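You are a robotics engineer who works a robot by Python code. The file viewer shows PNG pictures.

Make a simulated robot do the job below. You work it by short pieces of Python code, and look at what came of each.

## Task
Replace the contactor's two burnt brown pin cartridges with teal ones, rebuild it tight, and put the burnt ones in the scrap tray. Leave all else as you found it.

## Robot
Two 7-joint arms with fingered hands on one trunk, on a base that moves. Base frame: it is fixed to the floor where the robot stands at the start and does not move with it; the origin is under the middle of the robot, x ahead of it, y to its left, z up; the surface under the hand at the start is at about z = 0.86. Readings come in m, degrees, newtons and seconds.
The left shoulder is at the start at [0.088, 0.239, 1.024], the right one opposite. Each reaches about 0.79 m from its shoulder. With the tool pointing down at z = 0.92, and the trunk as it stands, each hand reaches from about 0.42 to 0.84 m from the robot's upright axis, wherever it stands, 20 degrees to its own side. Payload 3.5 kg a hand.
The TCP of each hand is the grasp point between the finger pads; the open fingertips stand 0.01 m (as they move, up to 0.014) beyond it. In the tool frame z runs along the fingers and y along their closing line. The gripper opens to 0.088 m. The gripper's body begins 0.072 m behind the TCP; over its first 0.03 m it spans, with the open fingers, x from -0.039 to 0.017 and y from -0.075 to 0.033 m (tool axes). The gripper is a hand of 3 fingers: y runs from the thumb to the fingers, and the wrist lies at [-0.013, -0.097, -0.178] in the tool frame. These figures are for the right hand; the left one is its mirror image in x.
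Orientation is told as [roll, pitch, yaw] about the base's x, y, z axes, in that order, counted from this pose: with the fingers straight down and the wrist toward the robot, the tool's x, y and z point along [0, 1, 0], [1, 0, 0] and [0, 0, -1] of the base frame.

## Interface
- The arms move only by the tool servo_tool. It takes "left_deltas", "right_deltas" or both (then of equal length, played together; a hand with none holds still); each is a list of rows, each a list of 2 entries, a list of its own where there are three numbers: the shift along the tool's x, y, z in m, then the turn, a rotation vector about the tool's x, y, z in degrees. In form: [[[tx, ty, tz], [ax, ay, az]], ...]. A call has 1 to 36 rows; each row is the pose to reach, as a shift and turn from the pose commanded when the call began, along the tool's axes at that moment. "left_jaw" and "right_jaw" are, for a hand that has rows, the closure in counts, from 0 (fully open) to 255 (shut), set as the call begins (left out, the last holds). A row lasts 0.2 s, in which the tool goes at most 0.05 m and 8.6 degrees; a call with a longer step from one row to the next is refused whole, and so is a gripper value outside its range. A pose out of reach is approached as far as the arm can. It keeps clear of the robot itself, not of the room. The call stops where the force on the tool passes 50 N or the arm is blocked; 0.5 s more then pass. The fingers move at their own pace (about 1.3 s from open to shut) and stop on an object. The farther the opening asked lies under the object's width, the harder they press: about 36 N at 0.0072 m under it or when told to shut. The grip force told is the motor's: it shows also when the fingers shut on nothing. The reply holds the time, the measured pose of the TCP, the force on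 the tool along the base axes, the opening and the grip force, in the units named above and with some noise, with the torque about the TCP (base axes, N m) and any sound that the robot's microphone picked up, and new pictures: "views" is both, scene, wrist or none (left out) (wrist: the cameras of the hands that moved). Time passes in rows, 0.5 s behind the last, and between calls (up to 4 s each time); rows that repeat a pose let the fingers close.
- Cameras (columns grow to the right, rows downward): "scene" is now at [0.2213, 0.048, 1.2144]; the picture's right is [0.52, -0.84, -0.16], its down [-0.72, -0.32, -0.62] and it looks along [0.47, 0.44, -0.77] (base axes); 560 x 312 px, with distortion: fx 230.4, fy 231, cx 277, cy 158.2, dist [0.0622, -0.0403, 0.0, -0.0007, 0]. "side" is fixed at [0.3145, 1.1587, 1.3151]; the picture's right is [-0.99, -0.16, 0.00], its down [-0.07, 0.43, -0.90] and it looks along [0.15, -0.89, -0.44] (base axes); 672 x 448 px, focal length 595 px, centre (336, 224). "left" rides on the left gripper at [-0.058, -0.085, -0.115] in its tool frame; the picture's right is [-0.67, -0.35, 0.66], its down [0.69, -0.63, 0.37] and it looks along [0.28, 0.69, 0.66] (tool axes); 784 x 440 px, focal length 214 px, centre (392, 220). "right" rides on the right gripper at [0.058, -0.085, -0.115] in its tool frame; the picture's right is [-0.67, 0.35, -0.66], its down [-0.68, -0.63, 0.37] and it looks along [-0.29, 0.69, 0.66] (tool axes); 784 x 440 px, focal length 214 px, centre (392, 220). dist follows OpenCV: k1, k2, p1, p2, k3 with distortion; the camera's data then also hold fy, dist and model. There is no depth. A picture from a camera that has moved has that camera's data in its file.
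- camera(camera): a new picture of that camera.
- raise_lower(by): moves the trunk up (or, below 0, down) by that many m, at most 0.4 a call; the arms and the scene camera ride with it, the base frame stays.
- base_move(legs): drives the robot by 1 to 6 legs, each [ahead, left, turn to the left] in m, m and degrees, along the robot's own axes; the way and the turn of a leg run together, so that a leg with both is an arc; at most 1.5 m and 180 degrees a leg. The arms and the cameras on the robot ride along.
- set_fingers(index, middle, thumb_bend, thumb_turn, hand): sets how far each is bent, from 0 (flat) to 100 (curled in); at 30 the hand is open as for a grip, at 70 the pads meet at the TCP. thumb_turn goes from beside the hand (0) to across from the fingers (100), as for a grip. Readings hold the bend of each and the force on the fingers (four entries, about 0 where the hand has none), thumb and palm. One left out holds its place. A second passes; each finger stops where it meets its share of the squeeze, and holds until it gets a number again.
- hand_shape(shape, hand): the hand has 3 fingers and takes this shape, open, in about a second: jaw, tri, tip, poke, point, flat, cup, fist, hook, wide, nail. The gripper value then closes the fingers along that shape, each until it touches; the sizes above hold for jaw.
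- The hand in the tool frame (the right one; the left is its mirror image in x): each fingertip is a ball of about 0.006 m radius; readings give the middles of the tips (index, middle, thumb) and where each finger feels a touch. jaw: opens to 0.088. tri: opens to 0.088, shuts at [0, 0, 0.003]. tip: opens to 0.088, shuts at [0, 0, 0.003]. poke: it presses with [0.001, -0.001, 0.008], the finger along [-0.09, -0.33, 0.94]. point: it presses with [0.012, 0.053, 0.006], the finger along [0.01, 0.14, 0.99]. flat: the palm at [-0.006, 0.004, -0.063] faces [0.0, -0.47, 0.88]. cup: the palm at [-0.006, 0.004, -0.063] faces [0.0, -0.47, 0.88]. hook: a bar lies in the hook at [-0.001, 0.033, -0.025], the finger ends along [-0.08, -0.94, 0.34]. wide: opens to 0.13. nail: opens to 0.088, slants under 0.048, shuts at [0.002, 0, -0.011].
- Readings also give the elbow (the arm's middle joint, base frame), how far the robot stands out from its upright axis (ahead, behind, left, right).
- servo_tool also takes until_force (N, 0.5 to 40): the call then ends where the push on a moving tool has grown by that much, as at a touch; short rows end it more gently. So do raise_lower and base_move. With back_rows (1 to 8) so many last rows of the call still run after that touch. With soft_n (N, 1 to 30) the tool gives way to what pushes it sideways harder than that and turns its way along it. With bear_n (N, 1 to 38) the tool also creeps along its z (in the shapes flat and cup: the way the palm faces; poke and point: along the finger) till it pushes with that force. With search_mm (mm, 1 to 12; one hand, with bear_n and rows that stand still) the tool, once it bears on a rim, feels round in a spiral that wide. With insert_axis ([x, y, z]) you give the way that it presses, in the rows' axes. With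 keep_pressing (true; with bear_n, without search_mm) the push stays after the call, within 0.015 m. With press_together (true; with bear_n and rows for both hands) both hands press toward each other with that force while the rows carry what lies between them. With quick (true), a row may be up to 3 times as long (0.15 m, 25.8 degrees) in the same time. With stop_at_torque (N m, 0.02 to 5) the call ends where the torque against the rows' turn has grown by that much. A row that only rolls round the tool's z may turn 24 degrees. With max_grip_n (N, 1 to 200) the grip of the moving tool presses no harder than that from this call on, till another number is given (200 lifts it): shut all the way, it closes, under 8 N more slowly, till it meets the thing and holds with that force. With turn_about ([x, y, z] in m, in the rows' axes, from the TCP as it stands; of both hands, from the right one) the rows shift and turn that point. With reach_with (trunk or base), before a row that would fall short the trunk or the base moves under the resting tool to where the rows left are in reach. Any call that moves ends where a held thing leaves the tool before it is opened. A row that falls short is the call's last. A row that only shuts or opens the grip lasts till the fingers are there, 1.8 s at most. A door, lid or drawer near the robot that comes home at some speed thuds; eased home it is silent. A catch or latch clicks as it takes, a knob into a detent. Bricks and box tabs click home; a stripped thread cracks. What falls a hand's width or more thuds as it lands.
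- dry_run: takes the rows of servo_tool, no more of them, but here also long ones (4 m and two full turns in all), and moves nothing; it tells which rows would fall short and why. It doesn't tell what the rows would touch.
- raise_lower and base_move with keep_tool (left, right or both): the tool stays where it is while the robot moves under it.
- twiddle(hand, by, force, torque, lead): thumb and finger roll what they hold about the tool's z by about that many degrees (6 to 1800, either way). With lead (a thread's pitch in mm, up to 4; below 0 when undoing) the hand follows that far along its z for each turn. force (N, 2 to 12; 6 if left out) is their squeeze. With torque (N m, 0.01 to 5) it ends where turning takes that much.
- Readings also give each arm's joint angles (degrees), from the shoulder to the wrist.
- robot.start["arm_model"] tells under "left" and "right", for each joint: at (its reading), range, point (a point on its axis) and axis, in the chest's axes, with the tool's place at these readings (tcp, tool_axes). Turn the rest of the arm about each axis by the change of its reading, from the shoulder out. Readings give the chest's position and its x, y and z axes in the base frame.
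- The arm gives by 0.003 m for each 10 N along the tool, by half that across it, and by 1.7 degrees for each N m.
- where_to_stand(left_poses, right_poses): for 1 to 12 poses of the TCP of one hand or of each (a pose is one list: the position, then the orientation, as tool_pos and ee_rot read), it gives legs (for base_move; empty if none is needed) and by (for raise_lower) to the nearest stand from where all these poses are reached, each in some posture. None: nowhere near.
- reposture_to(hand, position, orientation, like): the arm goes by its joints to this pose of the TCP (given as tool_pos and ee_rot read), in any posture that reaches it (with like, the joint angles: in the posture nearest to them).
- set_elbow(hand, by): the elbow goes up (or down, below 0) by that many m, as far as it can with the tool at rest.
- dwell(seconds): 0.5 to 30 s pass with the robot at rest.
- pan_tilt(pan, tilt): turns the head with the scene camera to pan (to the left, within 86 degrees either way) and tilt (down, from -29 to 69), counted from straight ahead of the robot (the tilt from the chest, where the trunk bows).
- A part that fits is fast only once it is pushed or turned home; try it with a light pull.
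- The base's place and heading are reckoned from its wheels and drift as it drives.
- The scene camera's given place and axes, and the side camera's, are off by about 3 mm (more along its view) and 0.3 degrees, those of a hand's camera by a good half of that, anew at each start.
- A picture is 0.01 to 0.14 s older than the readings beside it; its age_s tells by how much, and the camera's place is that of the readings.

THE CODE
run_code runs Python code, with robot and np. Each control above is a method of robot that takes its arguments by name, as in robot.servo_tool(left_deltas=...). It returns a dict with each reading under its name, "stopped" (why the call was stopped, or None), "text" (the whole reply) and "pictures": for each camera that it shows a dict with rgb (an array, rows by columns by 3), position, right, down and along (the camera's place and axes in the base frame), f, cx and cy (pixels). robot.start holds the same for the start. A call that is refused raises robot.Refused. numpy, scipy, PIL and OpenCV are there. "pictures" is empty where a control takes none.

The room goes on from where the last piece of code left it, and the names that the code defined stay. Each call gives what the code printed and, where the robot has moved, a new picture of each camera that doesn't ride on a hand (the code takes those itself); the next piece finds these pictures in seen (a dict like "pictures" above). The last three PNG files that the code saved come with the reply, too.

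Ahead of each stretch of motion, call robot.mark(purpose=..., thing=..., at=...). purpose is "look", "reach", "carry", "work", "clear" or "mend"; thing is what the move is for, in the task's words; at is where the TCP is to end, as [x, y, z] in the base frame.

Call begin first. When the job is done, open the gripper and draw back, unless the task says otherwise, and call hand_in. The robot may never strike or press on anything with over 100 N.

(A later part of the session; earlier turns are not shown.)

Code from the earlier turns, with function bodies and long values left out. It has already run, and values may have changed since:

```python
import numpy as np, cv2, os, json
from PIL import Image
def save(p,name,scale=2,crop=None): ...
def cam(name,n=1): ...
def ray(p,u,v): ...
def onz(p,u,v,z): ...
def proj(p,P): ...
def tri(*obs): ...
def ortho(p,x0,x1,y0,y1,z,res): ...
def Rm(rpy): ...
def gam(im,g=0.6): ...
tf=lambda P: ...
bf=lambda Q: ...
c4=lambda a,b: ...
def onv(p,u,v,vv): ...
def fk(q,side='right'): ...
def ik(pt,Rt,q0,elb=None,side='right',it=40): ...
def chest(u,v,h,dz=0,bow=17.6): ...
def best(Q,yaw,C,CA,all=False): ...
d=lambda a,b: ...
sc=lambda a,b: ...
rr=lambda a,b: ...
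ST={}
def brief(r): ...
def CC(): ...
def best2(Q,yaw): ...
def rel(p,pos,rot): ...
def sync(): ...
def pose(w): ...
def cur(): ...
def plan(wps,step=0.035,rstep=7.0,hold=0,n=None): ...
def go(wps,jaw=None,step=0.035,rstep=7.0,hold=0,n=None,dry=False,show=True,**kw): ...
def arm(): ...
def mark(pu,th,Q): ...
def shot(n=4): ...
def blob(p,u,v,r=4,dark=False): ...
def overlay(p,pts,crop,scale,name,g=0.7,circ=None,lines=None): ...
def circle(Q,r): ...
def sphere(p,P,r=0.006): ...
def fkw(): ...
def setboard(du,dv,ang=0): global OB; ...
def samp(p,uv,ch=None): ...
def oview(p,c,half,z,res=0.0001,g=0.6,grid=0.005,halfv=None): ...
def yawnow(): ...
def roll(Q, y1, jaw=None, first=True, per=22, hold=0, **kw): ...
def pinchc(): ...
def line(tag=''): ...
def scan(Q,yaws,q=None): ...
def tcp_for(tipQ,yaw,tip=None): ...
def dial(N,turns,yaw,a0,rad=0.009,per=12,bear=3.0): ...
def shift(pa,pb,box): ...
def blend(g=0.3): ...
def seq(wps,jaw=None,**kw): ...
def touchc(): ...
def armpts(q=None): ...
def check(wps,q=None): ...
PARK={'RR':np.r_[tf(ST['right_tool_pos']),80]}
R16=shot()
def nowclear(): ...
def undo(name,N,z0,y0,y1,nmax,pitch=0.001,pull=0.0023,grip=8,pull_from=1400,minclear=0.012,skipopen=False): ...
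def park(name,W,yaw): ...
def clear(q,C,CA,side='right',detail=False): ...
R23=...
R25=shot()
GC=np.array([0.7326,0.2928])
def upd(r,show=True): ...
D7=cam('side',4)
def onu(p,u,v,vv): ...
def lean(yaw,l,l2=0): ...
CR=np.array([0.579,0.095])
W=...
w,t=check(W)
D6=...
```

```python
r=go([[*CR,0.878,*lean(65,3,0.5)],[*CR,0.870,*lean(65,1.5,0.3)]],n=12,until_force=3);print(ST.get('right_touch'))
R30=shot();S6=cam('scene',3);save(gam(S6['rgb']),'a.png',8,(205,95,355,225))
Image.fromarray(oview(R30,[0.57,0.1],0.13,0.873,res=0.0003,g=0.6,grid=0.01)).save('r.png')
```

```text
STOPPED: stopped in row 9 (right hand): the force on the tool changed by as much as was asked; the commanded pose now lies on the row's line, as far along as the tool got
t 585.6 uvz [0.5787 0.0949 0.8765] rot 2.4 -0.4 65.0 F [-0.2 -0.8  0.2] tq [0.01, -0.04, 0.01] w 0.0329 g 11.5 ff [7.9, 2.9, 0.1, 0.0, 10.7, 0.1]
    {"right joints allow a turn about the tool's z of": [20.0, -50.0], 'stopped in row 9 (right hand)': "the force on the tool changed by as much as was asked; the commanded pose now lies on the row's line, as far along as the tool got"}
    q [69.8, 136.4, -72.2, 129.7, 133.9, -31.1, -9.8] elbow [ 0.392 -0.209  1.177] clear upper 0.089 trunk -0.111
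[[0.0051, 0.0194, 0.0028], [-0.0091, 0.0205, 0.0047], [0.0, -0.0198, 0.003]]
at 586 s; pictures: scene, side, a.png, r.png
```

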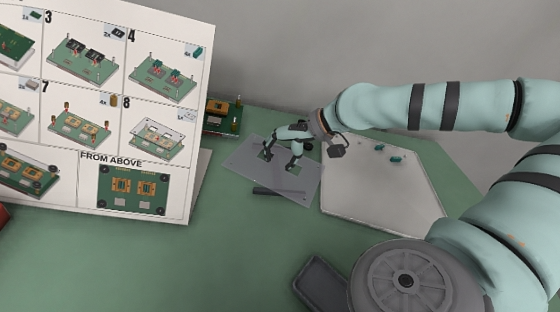

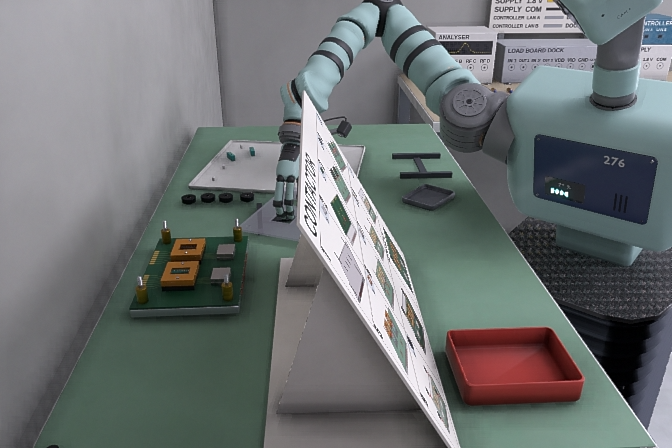

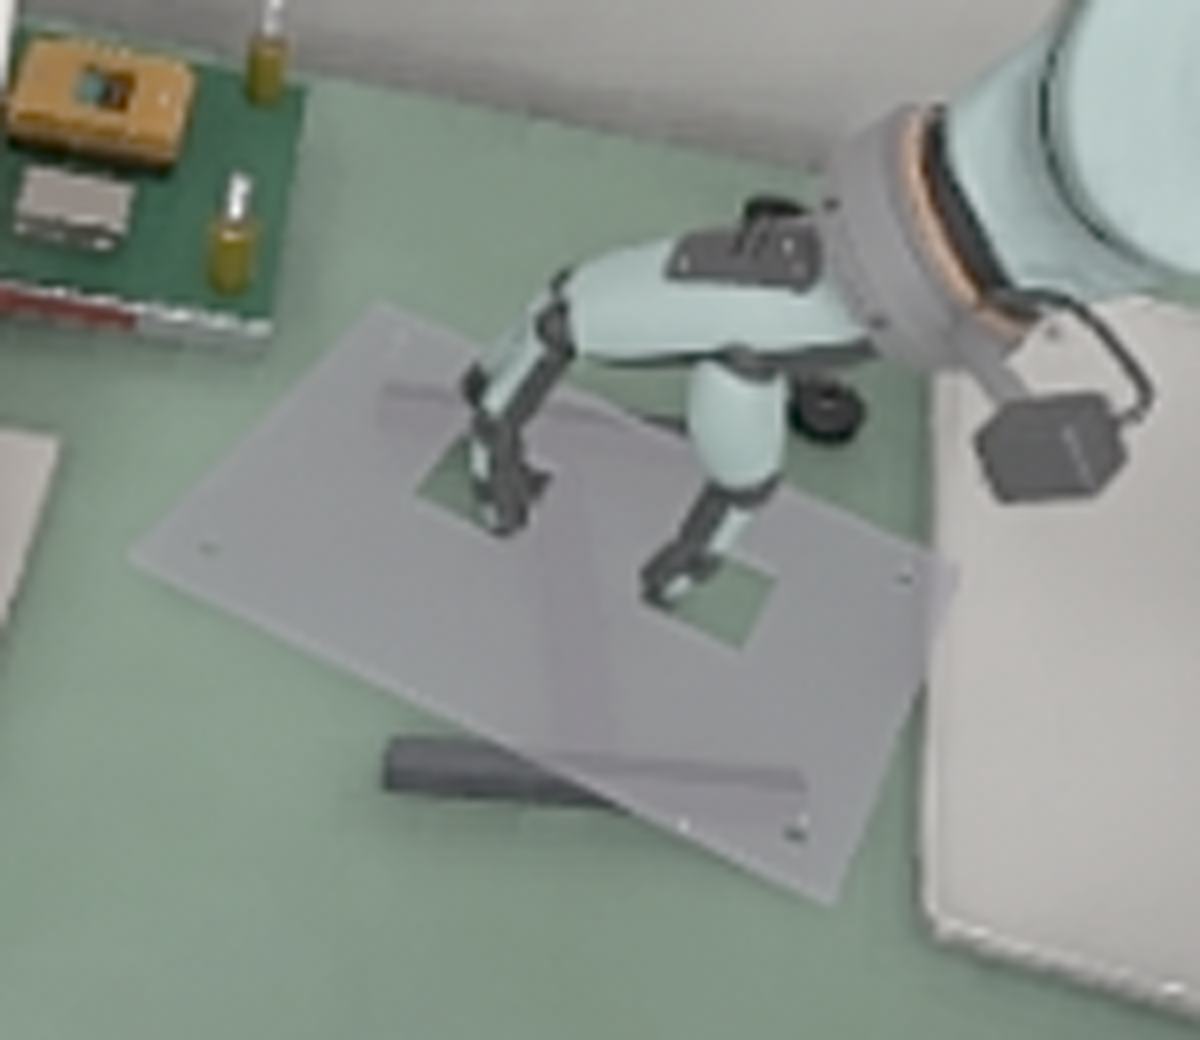

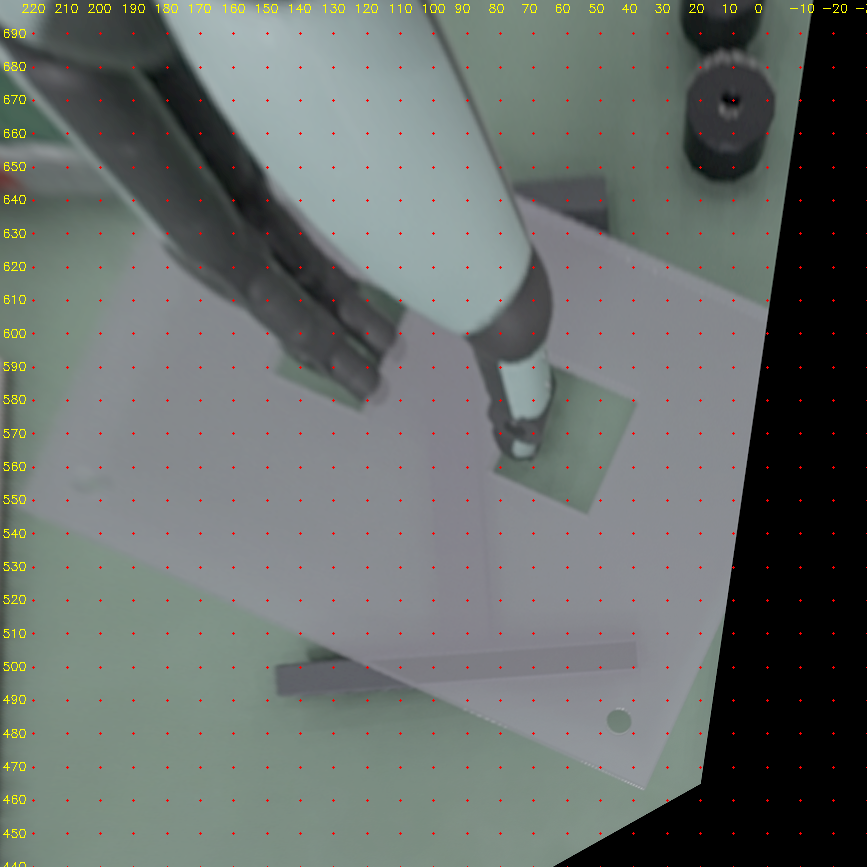

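```python
COVERPARK=np.r_[tf(ST['right_tool_pos']),65]
mark('clear','the cover',[*CR,0.90])
seq([None],jaw=108)
GR=np.array([0.7372,0.2573]);GL=np.array([0.7368,0.3288])
W=[[*CR,0.895,65],[0.66,0.13,0.935,45],[0.725,0.215,0.94,14],[GR[0],GR[1]+0.001,0.925,0]]
w,t=check(W)
mark('reach','right guide',[*GR,0.894])
if w>0.02 and t.startswith('every'):
    go(W,jaw=92);blend(0.5);print(ST['right_fingertips'])
    R31=shot();save(gam(R31['rgb']),'l.png',2)
    Image.fromarray(oview(R31,[0.737,0.293],0.05,0.895,res=0.000125,g=0.6,halfv=0.075)).save('r.png')
    D6=cam('side',6);save(D6,'a.png',8,(120,190,260,320))
```

```text
check 13 rows; worst (0.034, 'disc', array([0.735, 0.247, 0.93 ]), np.float64(0.0)) end q [  76.   74.  -35.   89.   92. -121.  111.] | every row is in reach
t 590.5 uvz [0.7367 0.2571 0.9256] rot 0.2 0.1 0.1 F [ 0.3 -0.5  0.3] tq [-0.03, 0.0, 0.0] w 0.0573 g 0.0 ff [0.0, 0.1, 0.1, 0.1, 0.1, 0.0]
    {"right joints allow a turn about the tool's z of": [50.0, -130.0]}
    q [76.1, 75.2, -35.0, 90.3, 93.1, -121.4, 111.6] elbow [ 0.558 -0.021  1.015] clear disc 0.032 trunk -0.111
[[0.0048, 0.0343, 0.0041], [-0.0102, 0.0329, 0.0042], [0.0002, -0.0347, 0.0033]]
at 590 s; pictures: scene, side, l.png, r.png, a.png
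```

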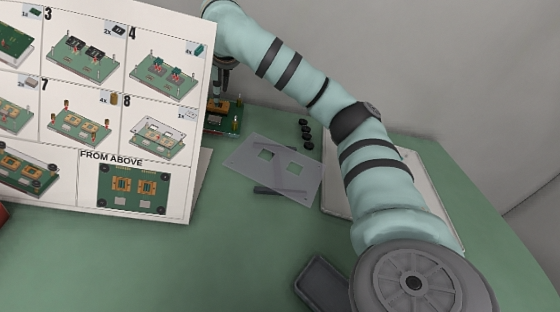

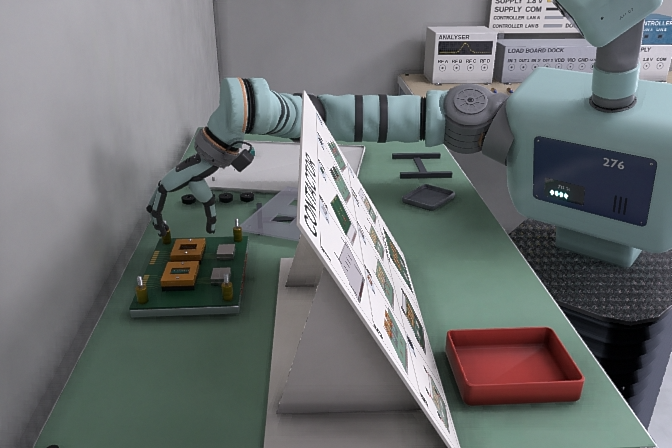

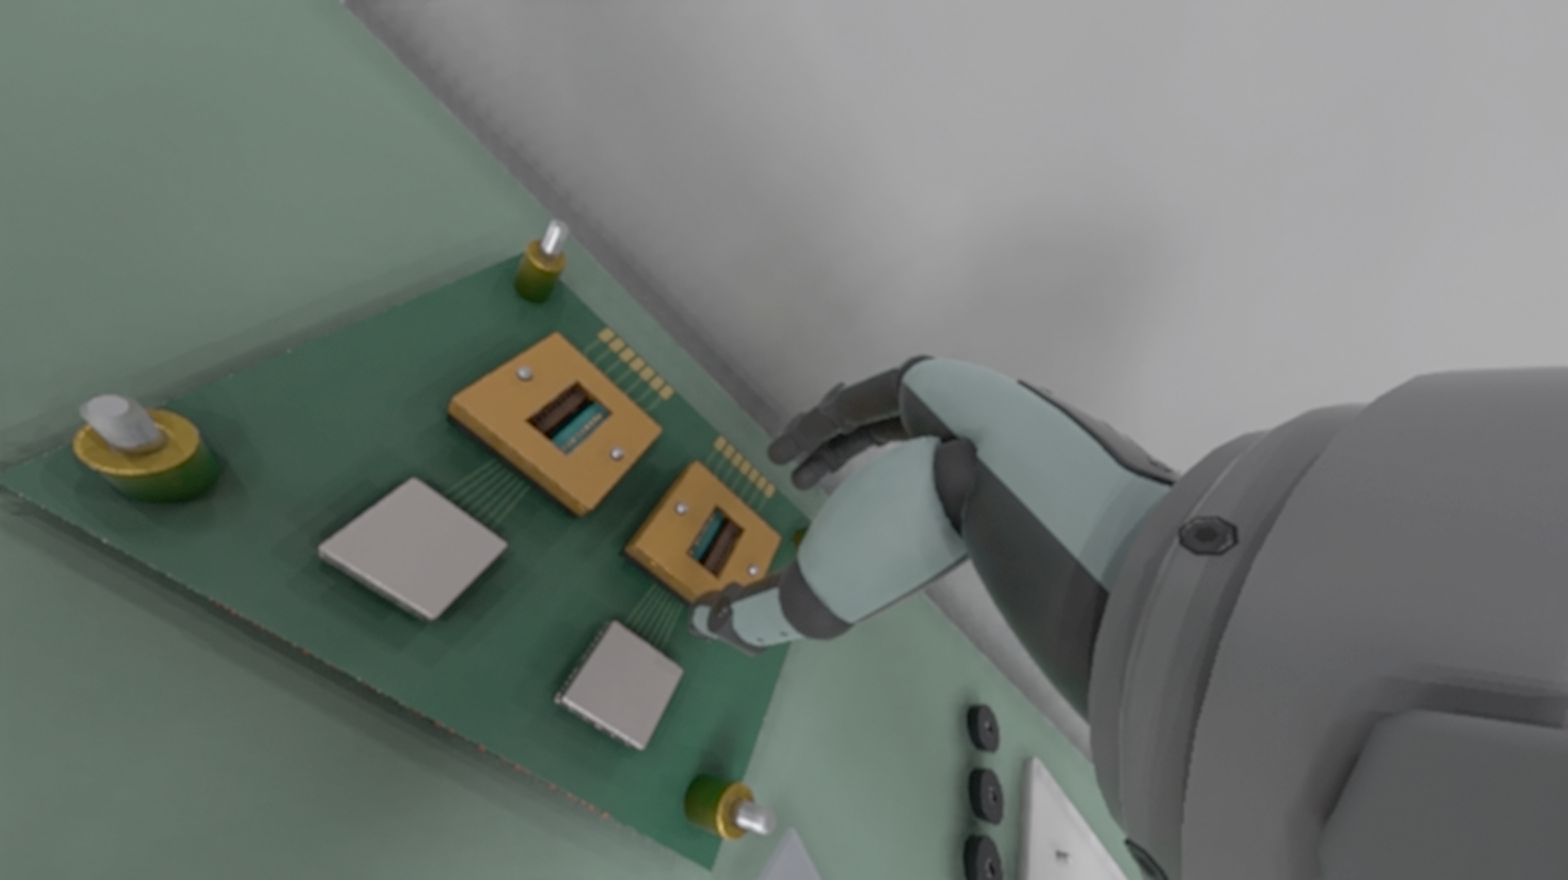

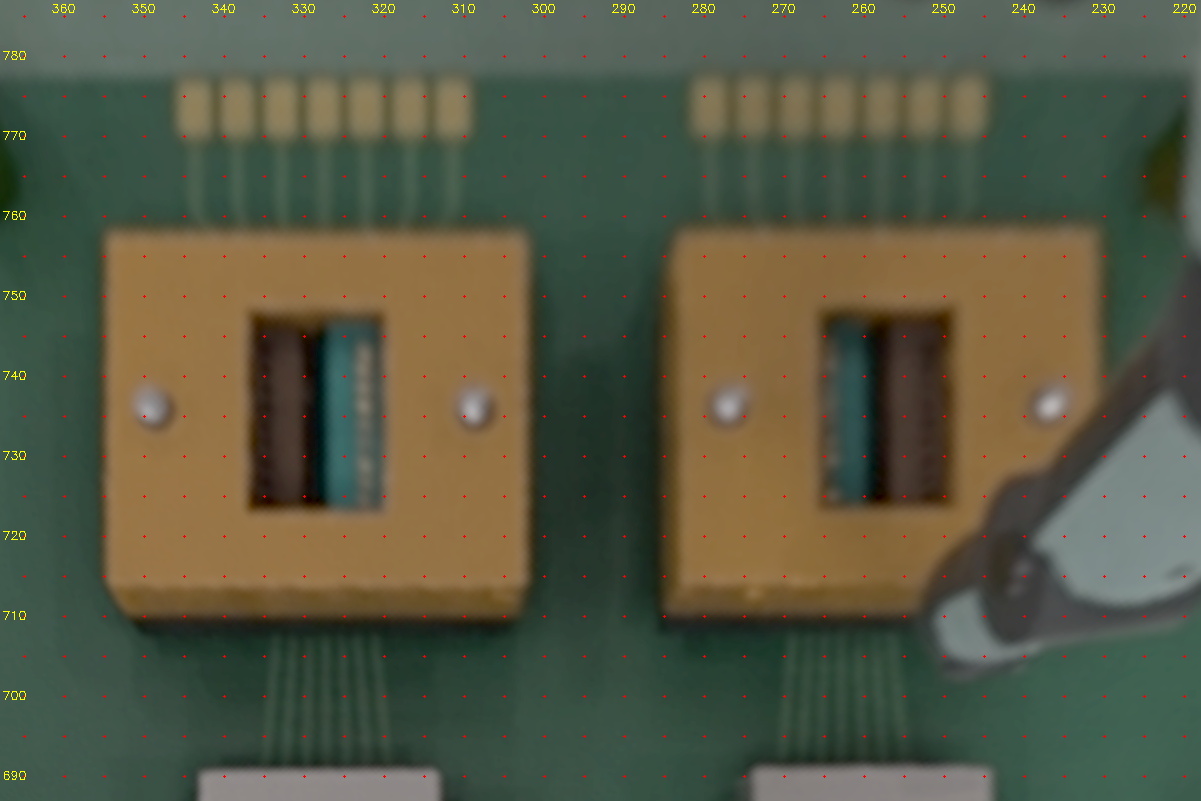

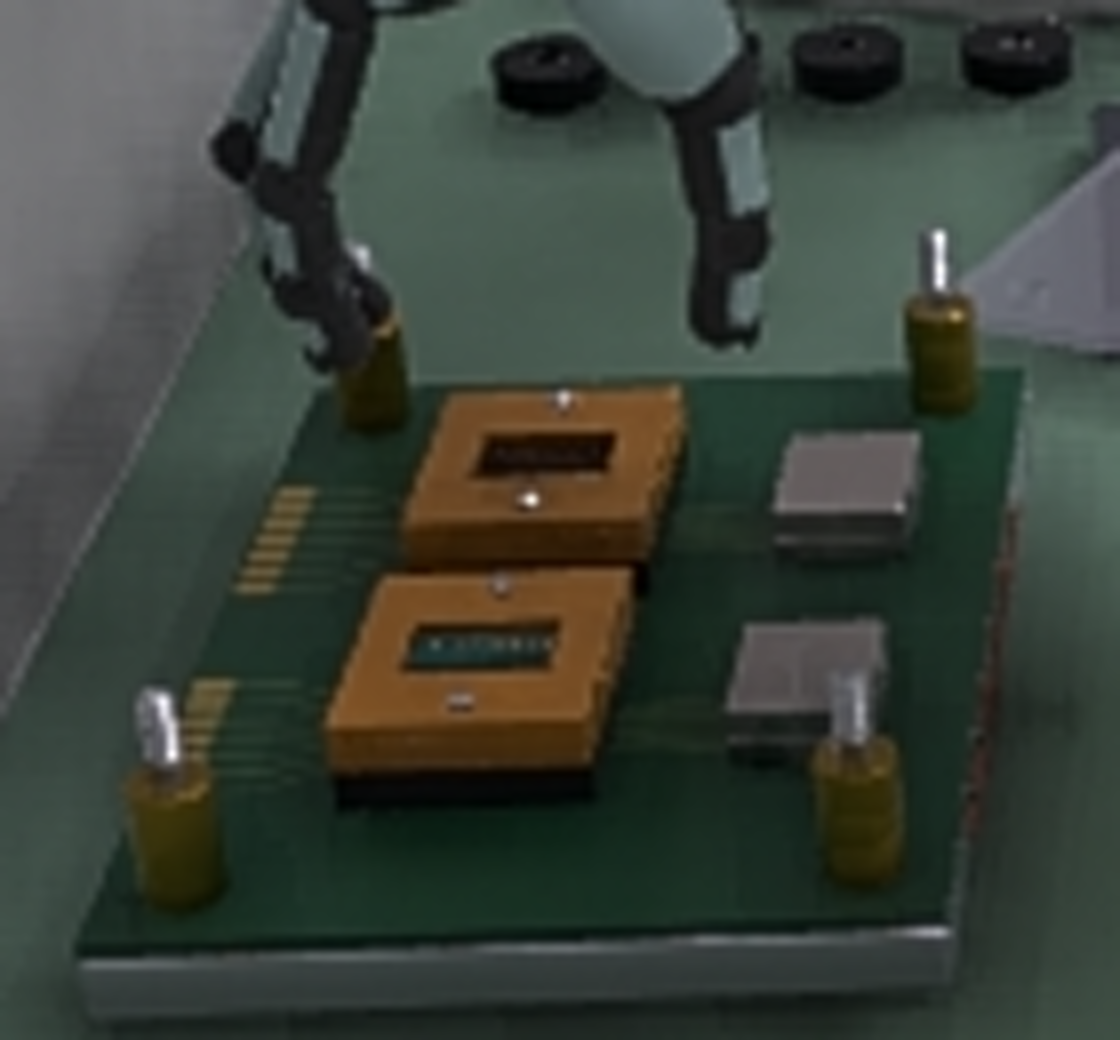

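```python
f8=lambda a,b,v:onu(D6,120+a/8,190+b/8,v)
print('guide top',f8(328,730,0.355),f8(596,725,0.355),'bottom',f8(331,774,0.355),'socket bottom',f8(336,808,0.355))
print('pcb top near',f8(78,945,0.393),'plate top',f8(80,960,0.393),'table',f8(88,1022,0.393))
print('spacer top',f8(170,785,0.378),'post top',f8(155,697,0.378),'can top',f8(728,715,0.343))
# guide top from two hand views
def fromo(p,u,v,z): uv=proj(p,bf([u,v,z]));return (p,uv[0],uv[1])
print(tf(tri(fromo(R31,0.7581,0.3549,0.895),fromo(R16,0.7552,0.3508,0.9034),fromo(R23,0.7543,0.3557,0.9034))[0]))
print(tf(tri(fromo(R31,0.7140,0.2302,0.895),fromo(R16,0.7133,0.2322,0.9034),fromo(R25,0.7138,0.2279,0.9034))[0]))
print(tf(tri(fromo(R31,0.7480,0.3367,0.895),fromo(R16,0.7462,0.3342,0.9034),fromo(R23,0.7451,0.3387,0.9034),fromo(R25,0.7458,0.3276,0.9034))[0]))
```

```text
guide top [0.7588 0.355  0.8919] [0.7139 0.355  0.8913] bottom [0.7595 0.355  0.8832] socket bottom [0.7595 0.355  0.8763]
pcb top near [0.7937 0.393  0.8752] plate top [0.7938 0.393  0.8723] table [0.7943 0.393  0.8601]
spacer top [0.7794 0.378  0.8961] post top [0.7794 0.378  0.913 ] can top [0.6937 0.343  0.8853]
[0.7579 0.355  0.8963]
[0.7155 0.2298 0.8936]
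[0.7497 0.3371 0.8941]
at 590 s; pictures: none, as the robot has not moved
```

```python
GR=np.array([0.7362,0.2570]);GL=np.array([0.7360,0.3285])
go([*GR,0.8925,0],step=0.01,show=False);blend();line()
seq([None]*4,jaw=255,max_grip_n=20);line();print(ST.get('right_touch'),ST['right_finger forces'])
R32=shot()
mark('work','right guide',[*GR,0.91])
r=go([*GR,0.9005,0],n=10,until_force=7);print(ST.get('right_touch'))
R33=shot();save(gam(R33['rgb']),'r.png',6,(295,185,455,335))
D7=cam('side',4);save(D7,'a.png',8,(120,190,260,320))
```

```text
t 591.8 [0.7368 0.2558 0.8926] [0.3, 0.0] 0.2 F [-0.6 -0.2  0.7] tz 0.03 w 0.0573 g 0.1 pc [0.7366 0.2583 0.8889]
 t 593.8 [0.7384 0.2566 0.8934] [0.2, 0.0] 0.2 F [ 2.2 -1.2  0.5] tz -0.02 w 0.0362 g 19.9 pc [0.7388 0.2591 0.891 ]
[[0.0052, 0.0238, 0.004], [-0.0097, 0.0229, 0.0034], [0.0, -0.0212, 0.0024]] [12.6, 7.2, 0.0, 0.0, 17.8, 0.0]
t 596.2 uvz [0.7369 0.2572 0.8981] rot -0.2 0.0 -0.2 F [3.8 0.5 0.1] tq [-0.01, -0.03, 0.02] w 0.0358 g 20.2 ff [13.5, 7.7, 0.1, 0.0, 17.3, 0.0]
    {"right joints allow a turn about the tool's z of": [40.0, -130.0]}
    q [72.9, 74.9, -35.5, 91.6, 90.1, -118.4, 111.9] elbow [ 0.557 -0.027  1.007] clear disc 0.041 trunk -0.111
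[[0.0053, 0.023, 0.0024], [-0.0092, 0.0229, 0.0044], [0.0005, -0.0209, 0.0021]]
at 596 s; pictures: scene, side, r.png, a.png
```

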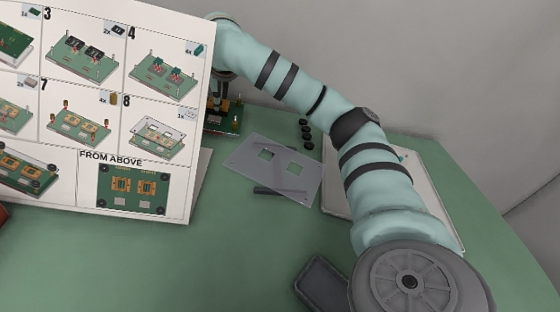

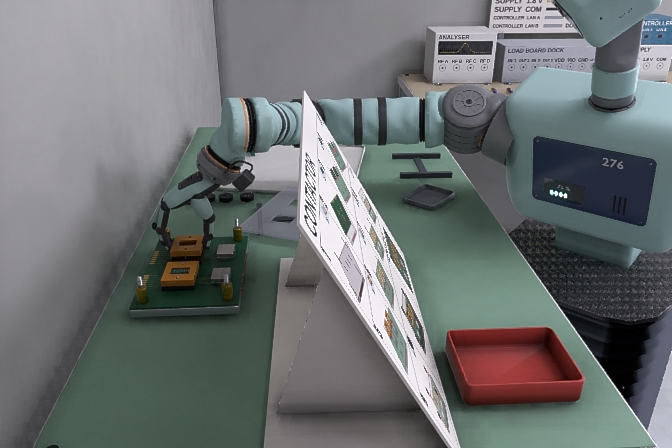

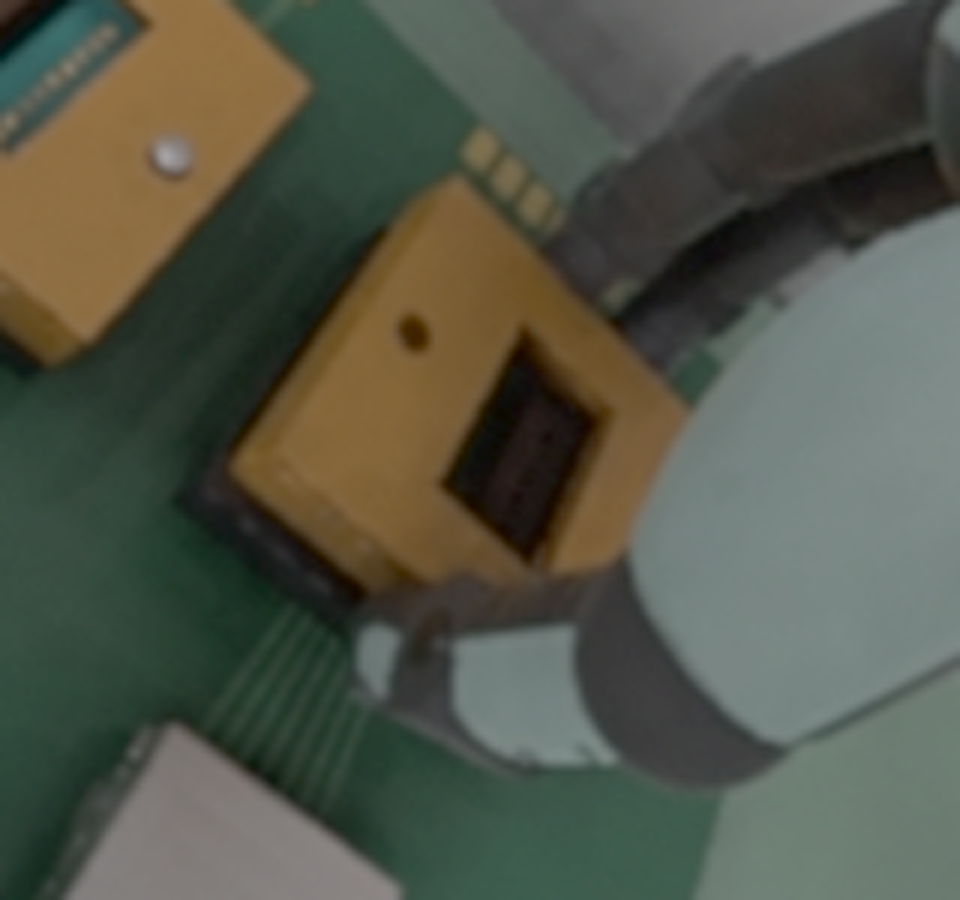

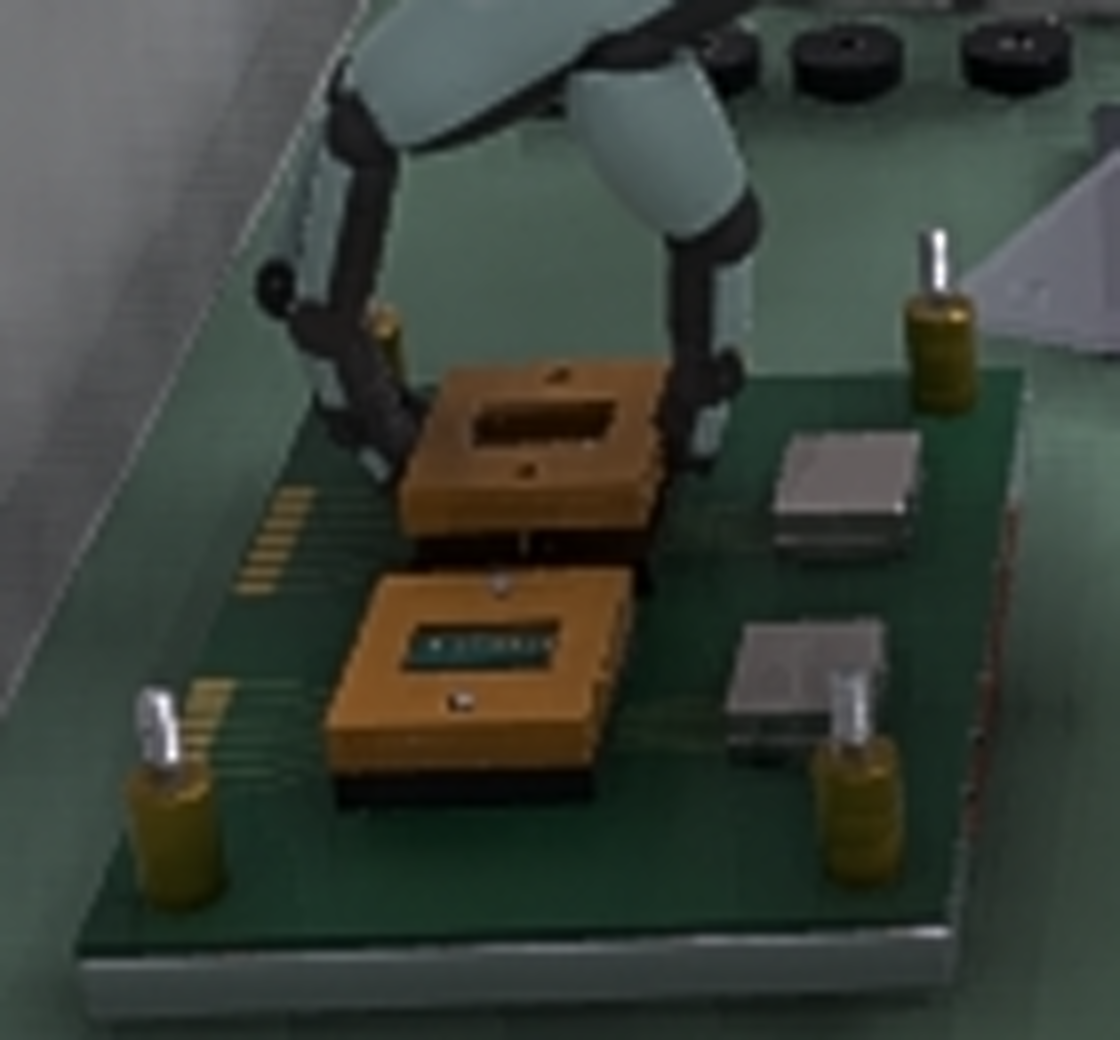

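```python
r=go([GR[0]+0.0008,GR[1],0.913,0],n=7,until_force=6);print(ST.get('right_touch'))
R34=shot()
GP={'R':np.array([0.742,0.073]),'L':np.array([0.742,0.140])}
if not r['stopped']:
    W=[[0.737,0.25,0.932,0],[0.738,0.16,0.932,0],[0.742,0.085,0.90,0],[*GP['R'],0.877,0]]
    w,t=check(W)
    mark('carry','right guide',[*GP['R'],0.871])
    if w>0.02 and t.startswith('every'):
        go(W,step=0.03);blend(0.5)
        r=go([*GP['R'],0.866,0],n=8,until_force=2.5);print(ST.get('right_touch'))
        PARK['GR']=np.r_[tf(ST['right_tool_pos']),0]
R35=shot();save(gam(R35['rgb']),'l.png',2);save(gam(R34['rgb']),'r.png',6,(295,185,455,335))
D7=cam('side',4);save(D7,'a.png',8,(120,170,260,320))
```

```text
t 598.1 uvz [0.7388 0.2575 0.9131] rot -0.2 0.0 -0.2 F [0.3 1.1 0.2] tq [0.03, 0.0, 0.04] w 0.0358 g 20.4 ff [12.5, 6.7, 0.1, 0.1, 19.1, 0.1]
    {"right joints allow a turn about the tool's z of": [50.0, -130.0]}
    q [74.6, 75.0, -35.4, 90.6, 91.6, -120.0, 111.5] elbow [ 0.555 -0.023  1.009] clear disc 0.037 trunk -0.111
[[0.0053, 0.021, 0.0024], [-0.0093, 0.0228, 0.0032], [0.0004, -0.022, 0.0035]]
check 8 rows; worst (0.033, 'disc', array([0.737, 0.25 , 0.932]), np.float64(0.0)) end q [ 34. 119. -31. 106.  93. -64.  93.] | every row is in reach
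t 600.6 uvz [0.7431 0.0738 0.8778] rot -0.2 0.0 -0.2 F [0.2 1.5 0.5] tq [0.01, 0.0, 0.02] w 0.0349 g 19.8 ff [12.3, 6.6, 0.0, 0.1, 18.9, 0.0]
    {"right joints allow a turn about the tool's z of": [50.0, -80.0]}
    q [38.3, 118.3, -34.4, 105.8, 93.3, -65.3, 92.7] elbow [ 0.474 -0.159  1.14 ] clear palm 0.07 trunk -0.111
STOPPED: stopped in row 7 (right hand): the force on the tool changed by as much as was asked; the commanded pose now lies on the row's line, as far along as the tool got
t 602.5 uvz [0.7429 0.072  0.87  ] rot -0.2 0.0 -0.2 F [ 0.6  0.1 -0.1] tq [0.01, 0.0, 0.01] w 0.035 g 20.3 ff [12.2, 6.9, 0.0, 0.0, 19.0, 0.0]
    {"right joints allow a turn about the tool's z of": [50.0, -30.0], 'stopped in row 7 (right hand)': "the force on the tool changed by as much as was asked; the commanded pose now lies on the row's line, as far along as the tool got"}
    q [37.8, 117.8, -34.7, 106.1, 92.0, -64.8, 93.5] elbow [ 0.475 -0.162  1.136] clear palm 0.071 trunk -0.109
[[0.0044, 0.0229, 0.0029], [-0.0088, 0.0223, 0.0028], [-0.0002, -0.0218, 0.0026]]
at 602 s; pictures: scene, side, l.png, r.png, a.png
```

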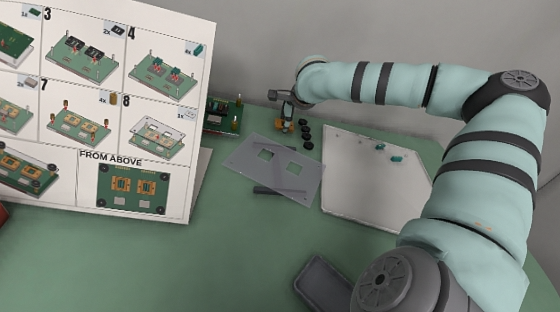

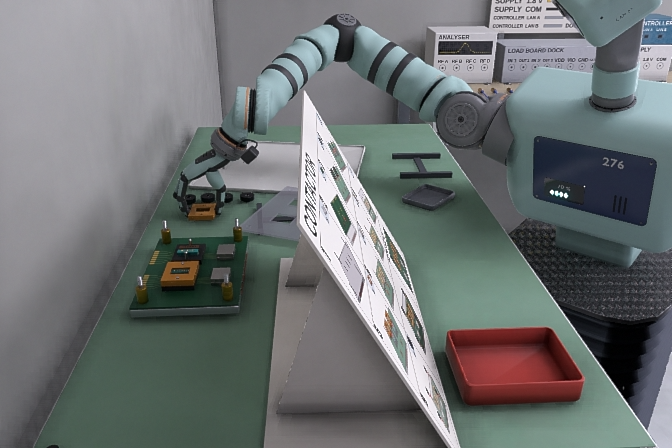

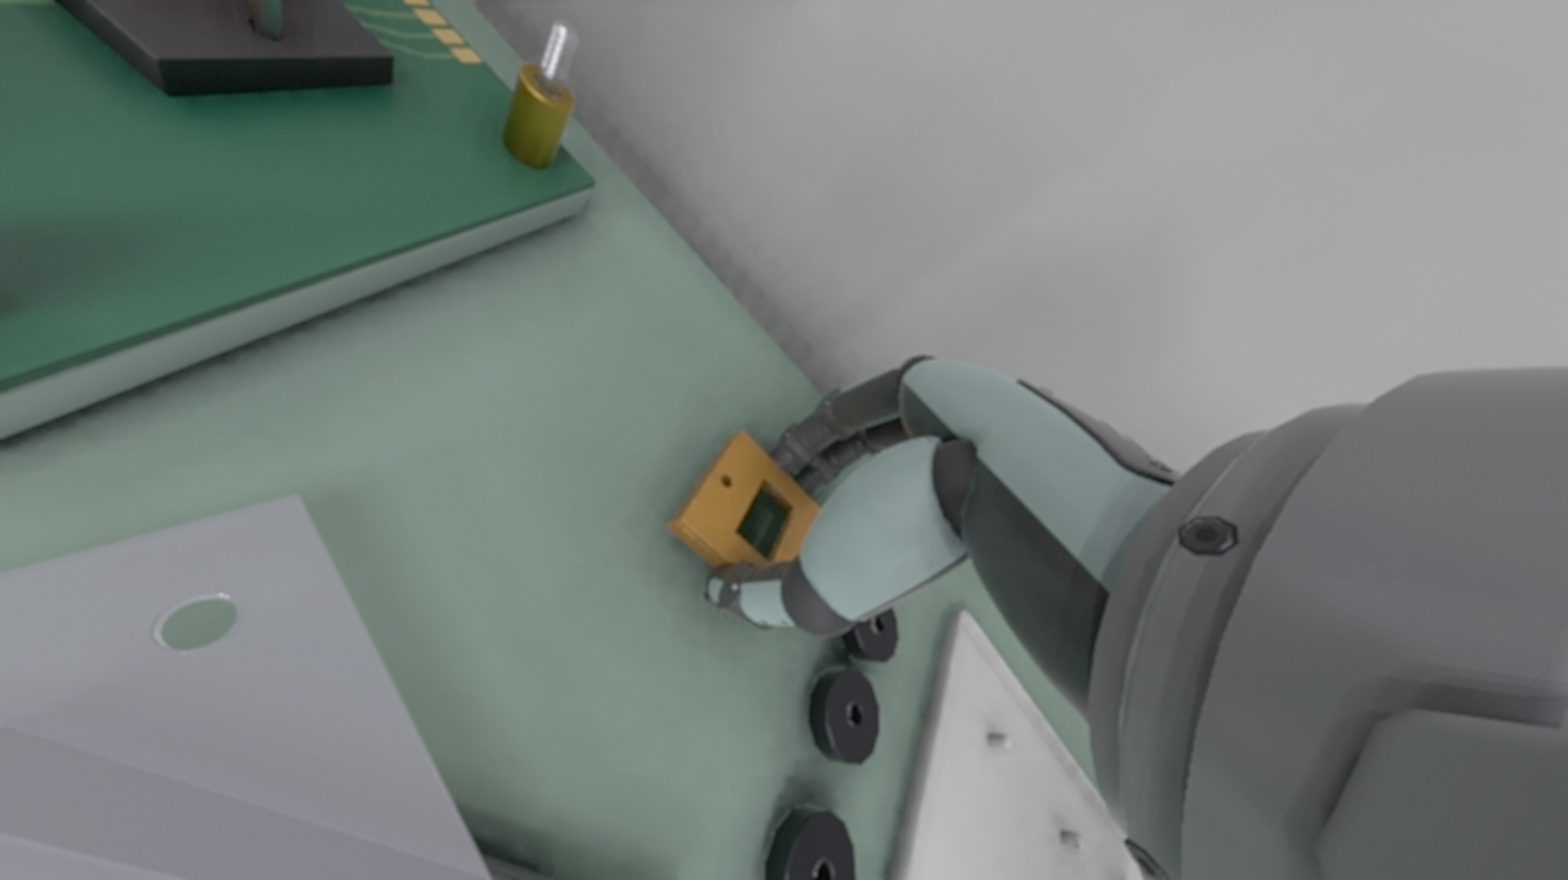

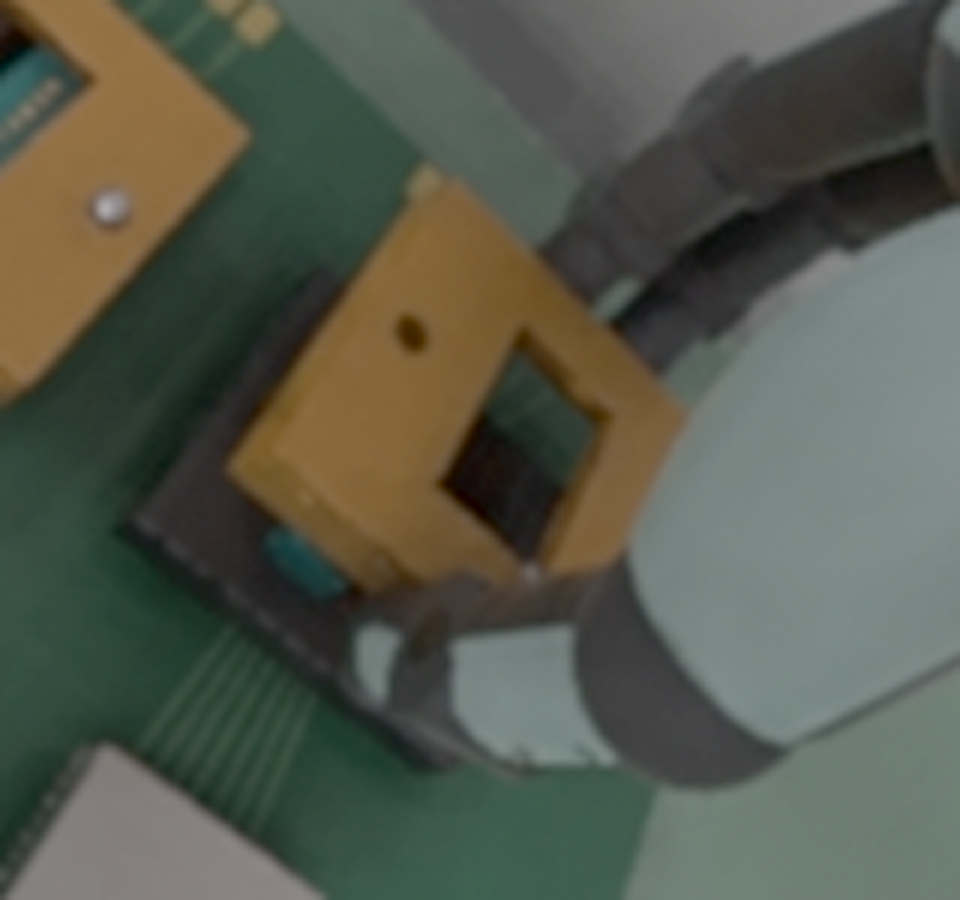

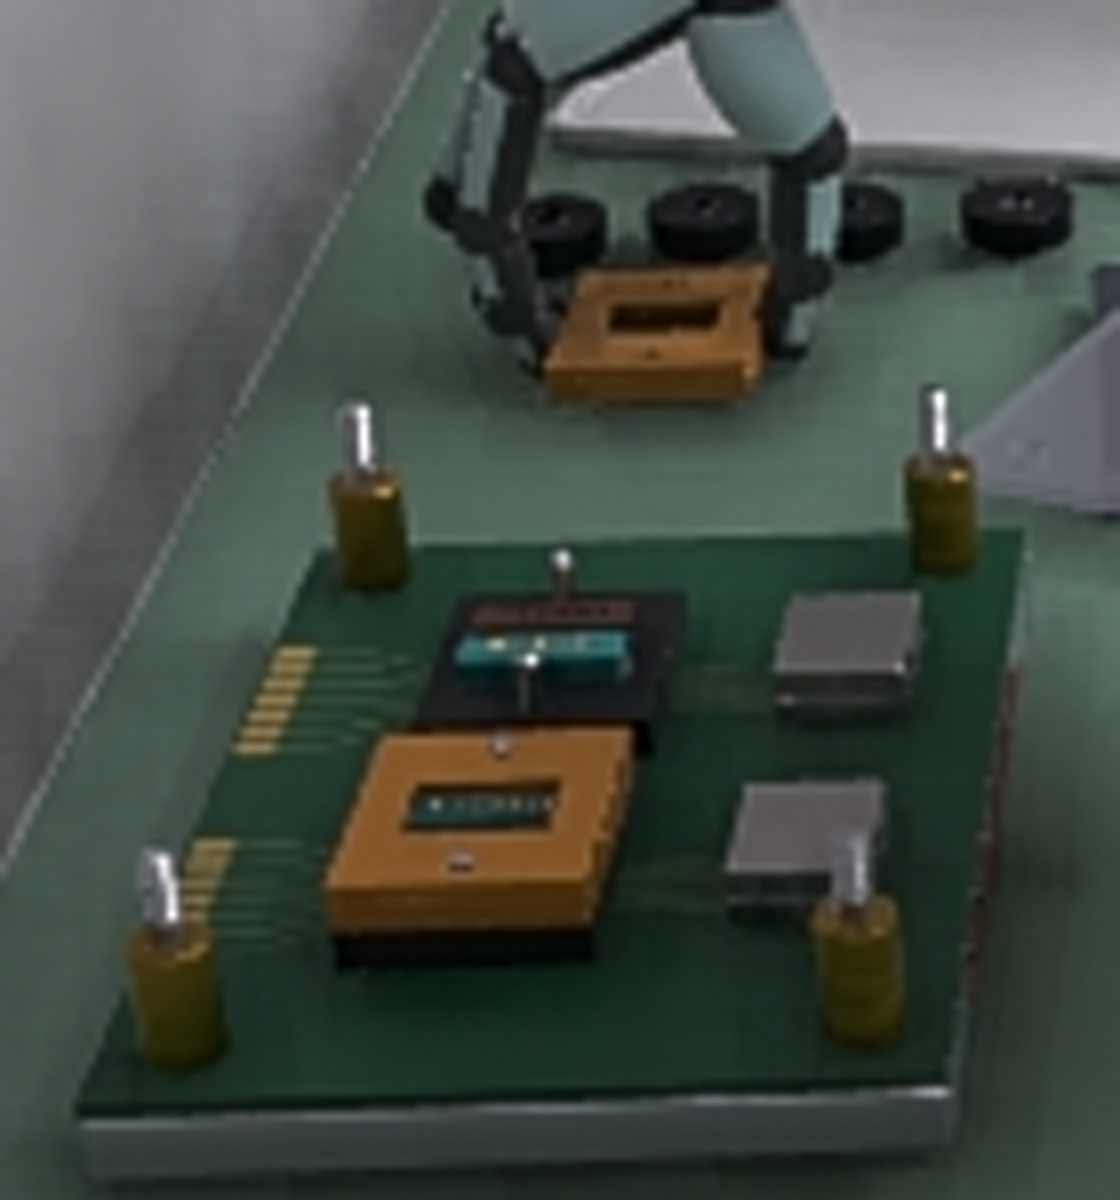

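```python
c=cur()
mark('clear','right guide',[c[0],c[1],0.89])
seq([None],jaw=92)
W=[[c[0],c[1]+0.002,0.892,0],[0.74,0.16,0.932,0],[0.7365,0.245,0.928,0]]
W2=[[GL[0],GL[1]-0.004,0.916,0],[*GL,0.905,0]]
w,t=check(W+W2)
mark('reach','left guide',[*GL,0.8925])
go(W);blend(0.5)
R36=shot(6)
Image.fromarray(oview(R36,[0.737,0.258],0.035,0.891,res=0.0001,g=0.5)).save('r.png')
w,t=check(W2)
if w>0.02 and t.startswith('every'):
    go(W2,step=0.025);blend(0.5)
    R37=shot(6);Image.fromarray(oview(R37,[0.737,0.293],0.05,0.894,res=0.000125,g=0.6,halfv=0.075)).save('l.png')
```

```text
check 11 rows; worst (0.033, 'disc', array([0.736, 0.271, 0.926]), np.float64(0.0)) end q [  81.   60.  -36.   78.   83. -123.  111.] | every row is in reach
t 606.2 uvz [0.7346 0.2438 0.9298] rot 0.3 0.0 0.3 F [-0.5 -0.6  0.6] tq [0.02, -0.01, 0.01] w 0.0565 g 0.1 ff [0.0, 0.0, 0.0, 0.1, 0.0, 0.0]
    {"right joints allow a turn about the tool's z of": [40.0, -130.0]}
    q [73.4, 76.8, -31.8, 92.4, 94.3, -122.5, 111.5] elbow [ 0.553 -0.029  1.015] clear disc 0.032 trunk -0.109
check 4 rows; worst (0.032, 'disc', array([0.736, 0.272, 0.928]), np.float64(0.0)) end q [  82.   61.  -38.   78.   84. -122.  111.] | every row is in reach
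t 607.5 uvz [0.7361 0.3287 0.9061] rot 0.1 -0.2 -0.2 F [-0.6 -0.2  0.1] tq [0.01, -0.02, 0.02] w 0.0565 g 0.0 ff [0.0, 0.0, 0.0, 0.1, 0.1, 0.1]
    {"right joints allow a turn about the tool's z of": [60.0, -110.0]}
    q [82.3, 61.5, -38.2, 78.8, 84.6, -122.7, 111.7] elbow [0.555 0.054 0.993] clear disc 0.036 trunk -0.109
at 608 s; pictures: scene, side, r.png, l.png
```

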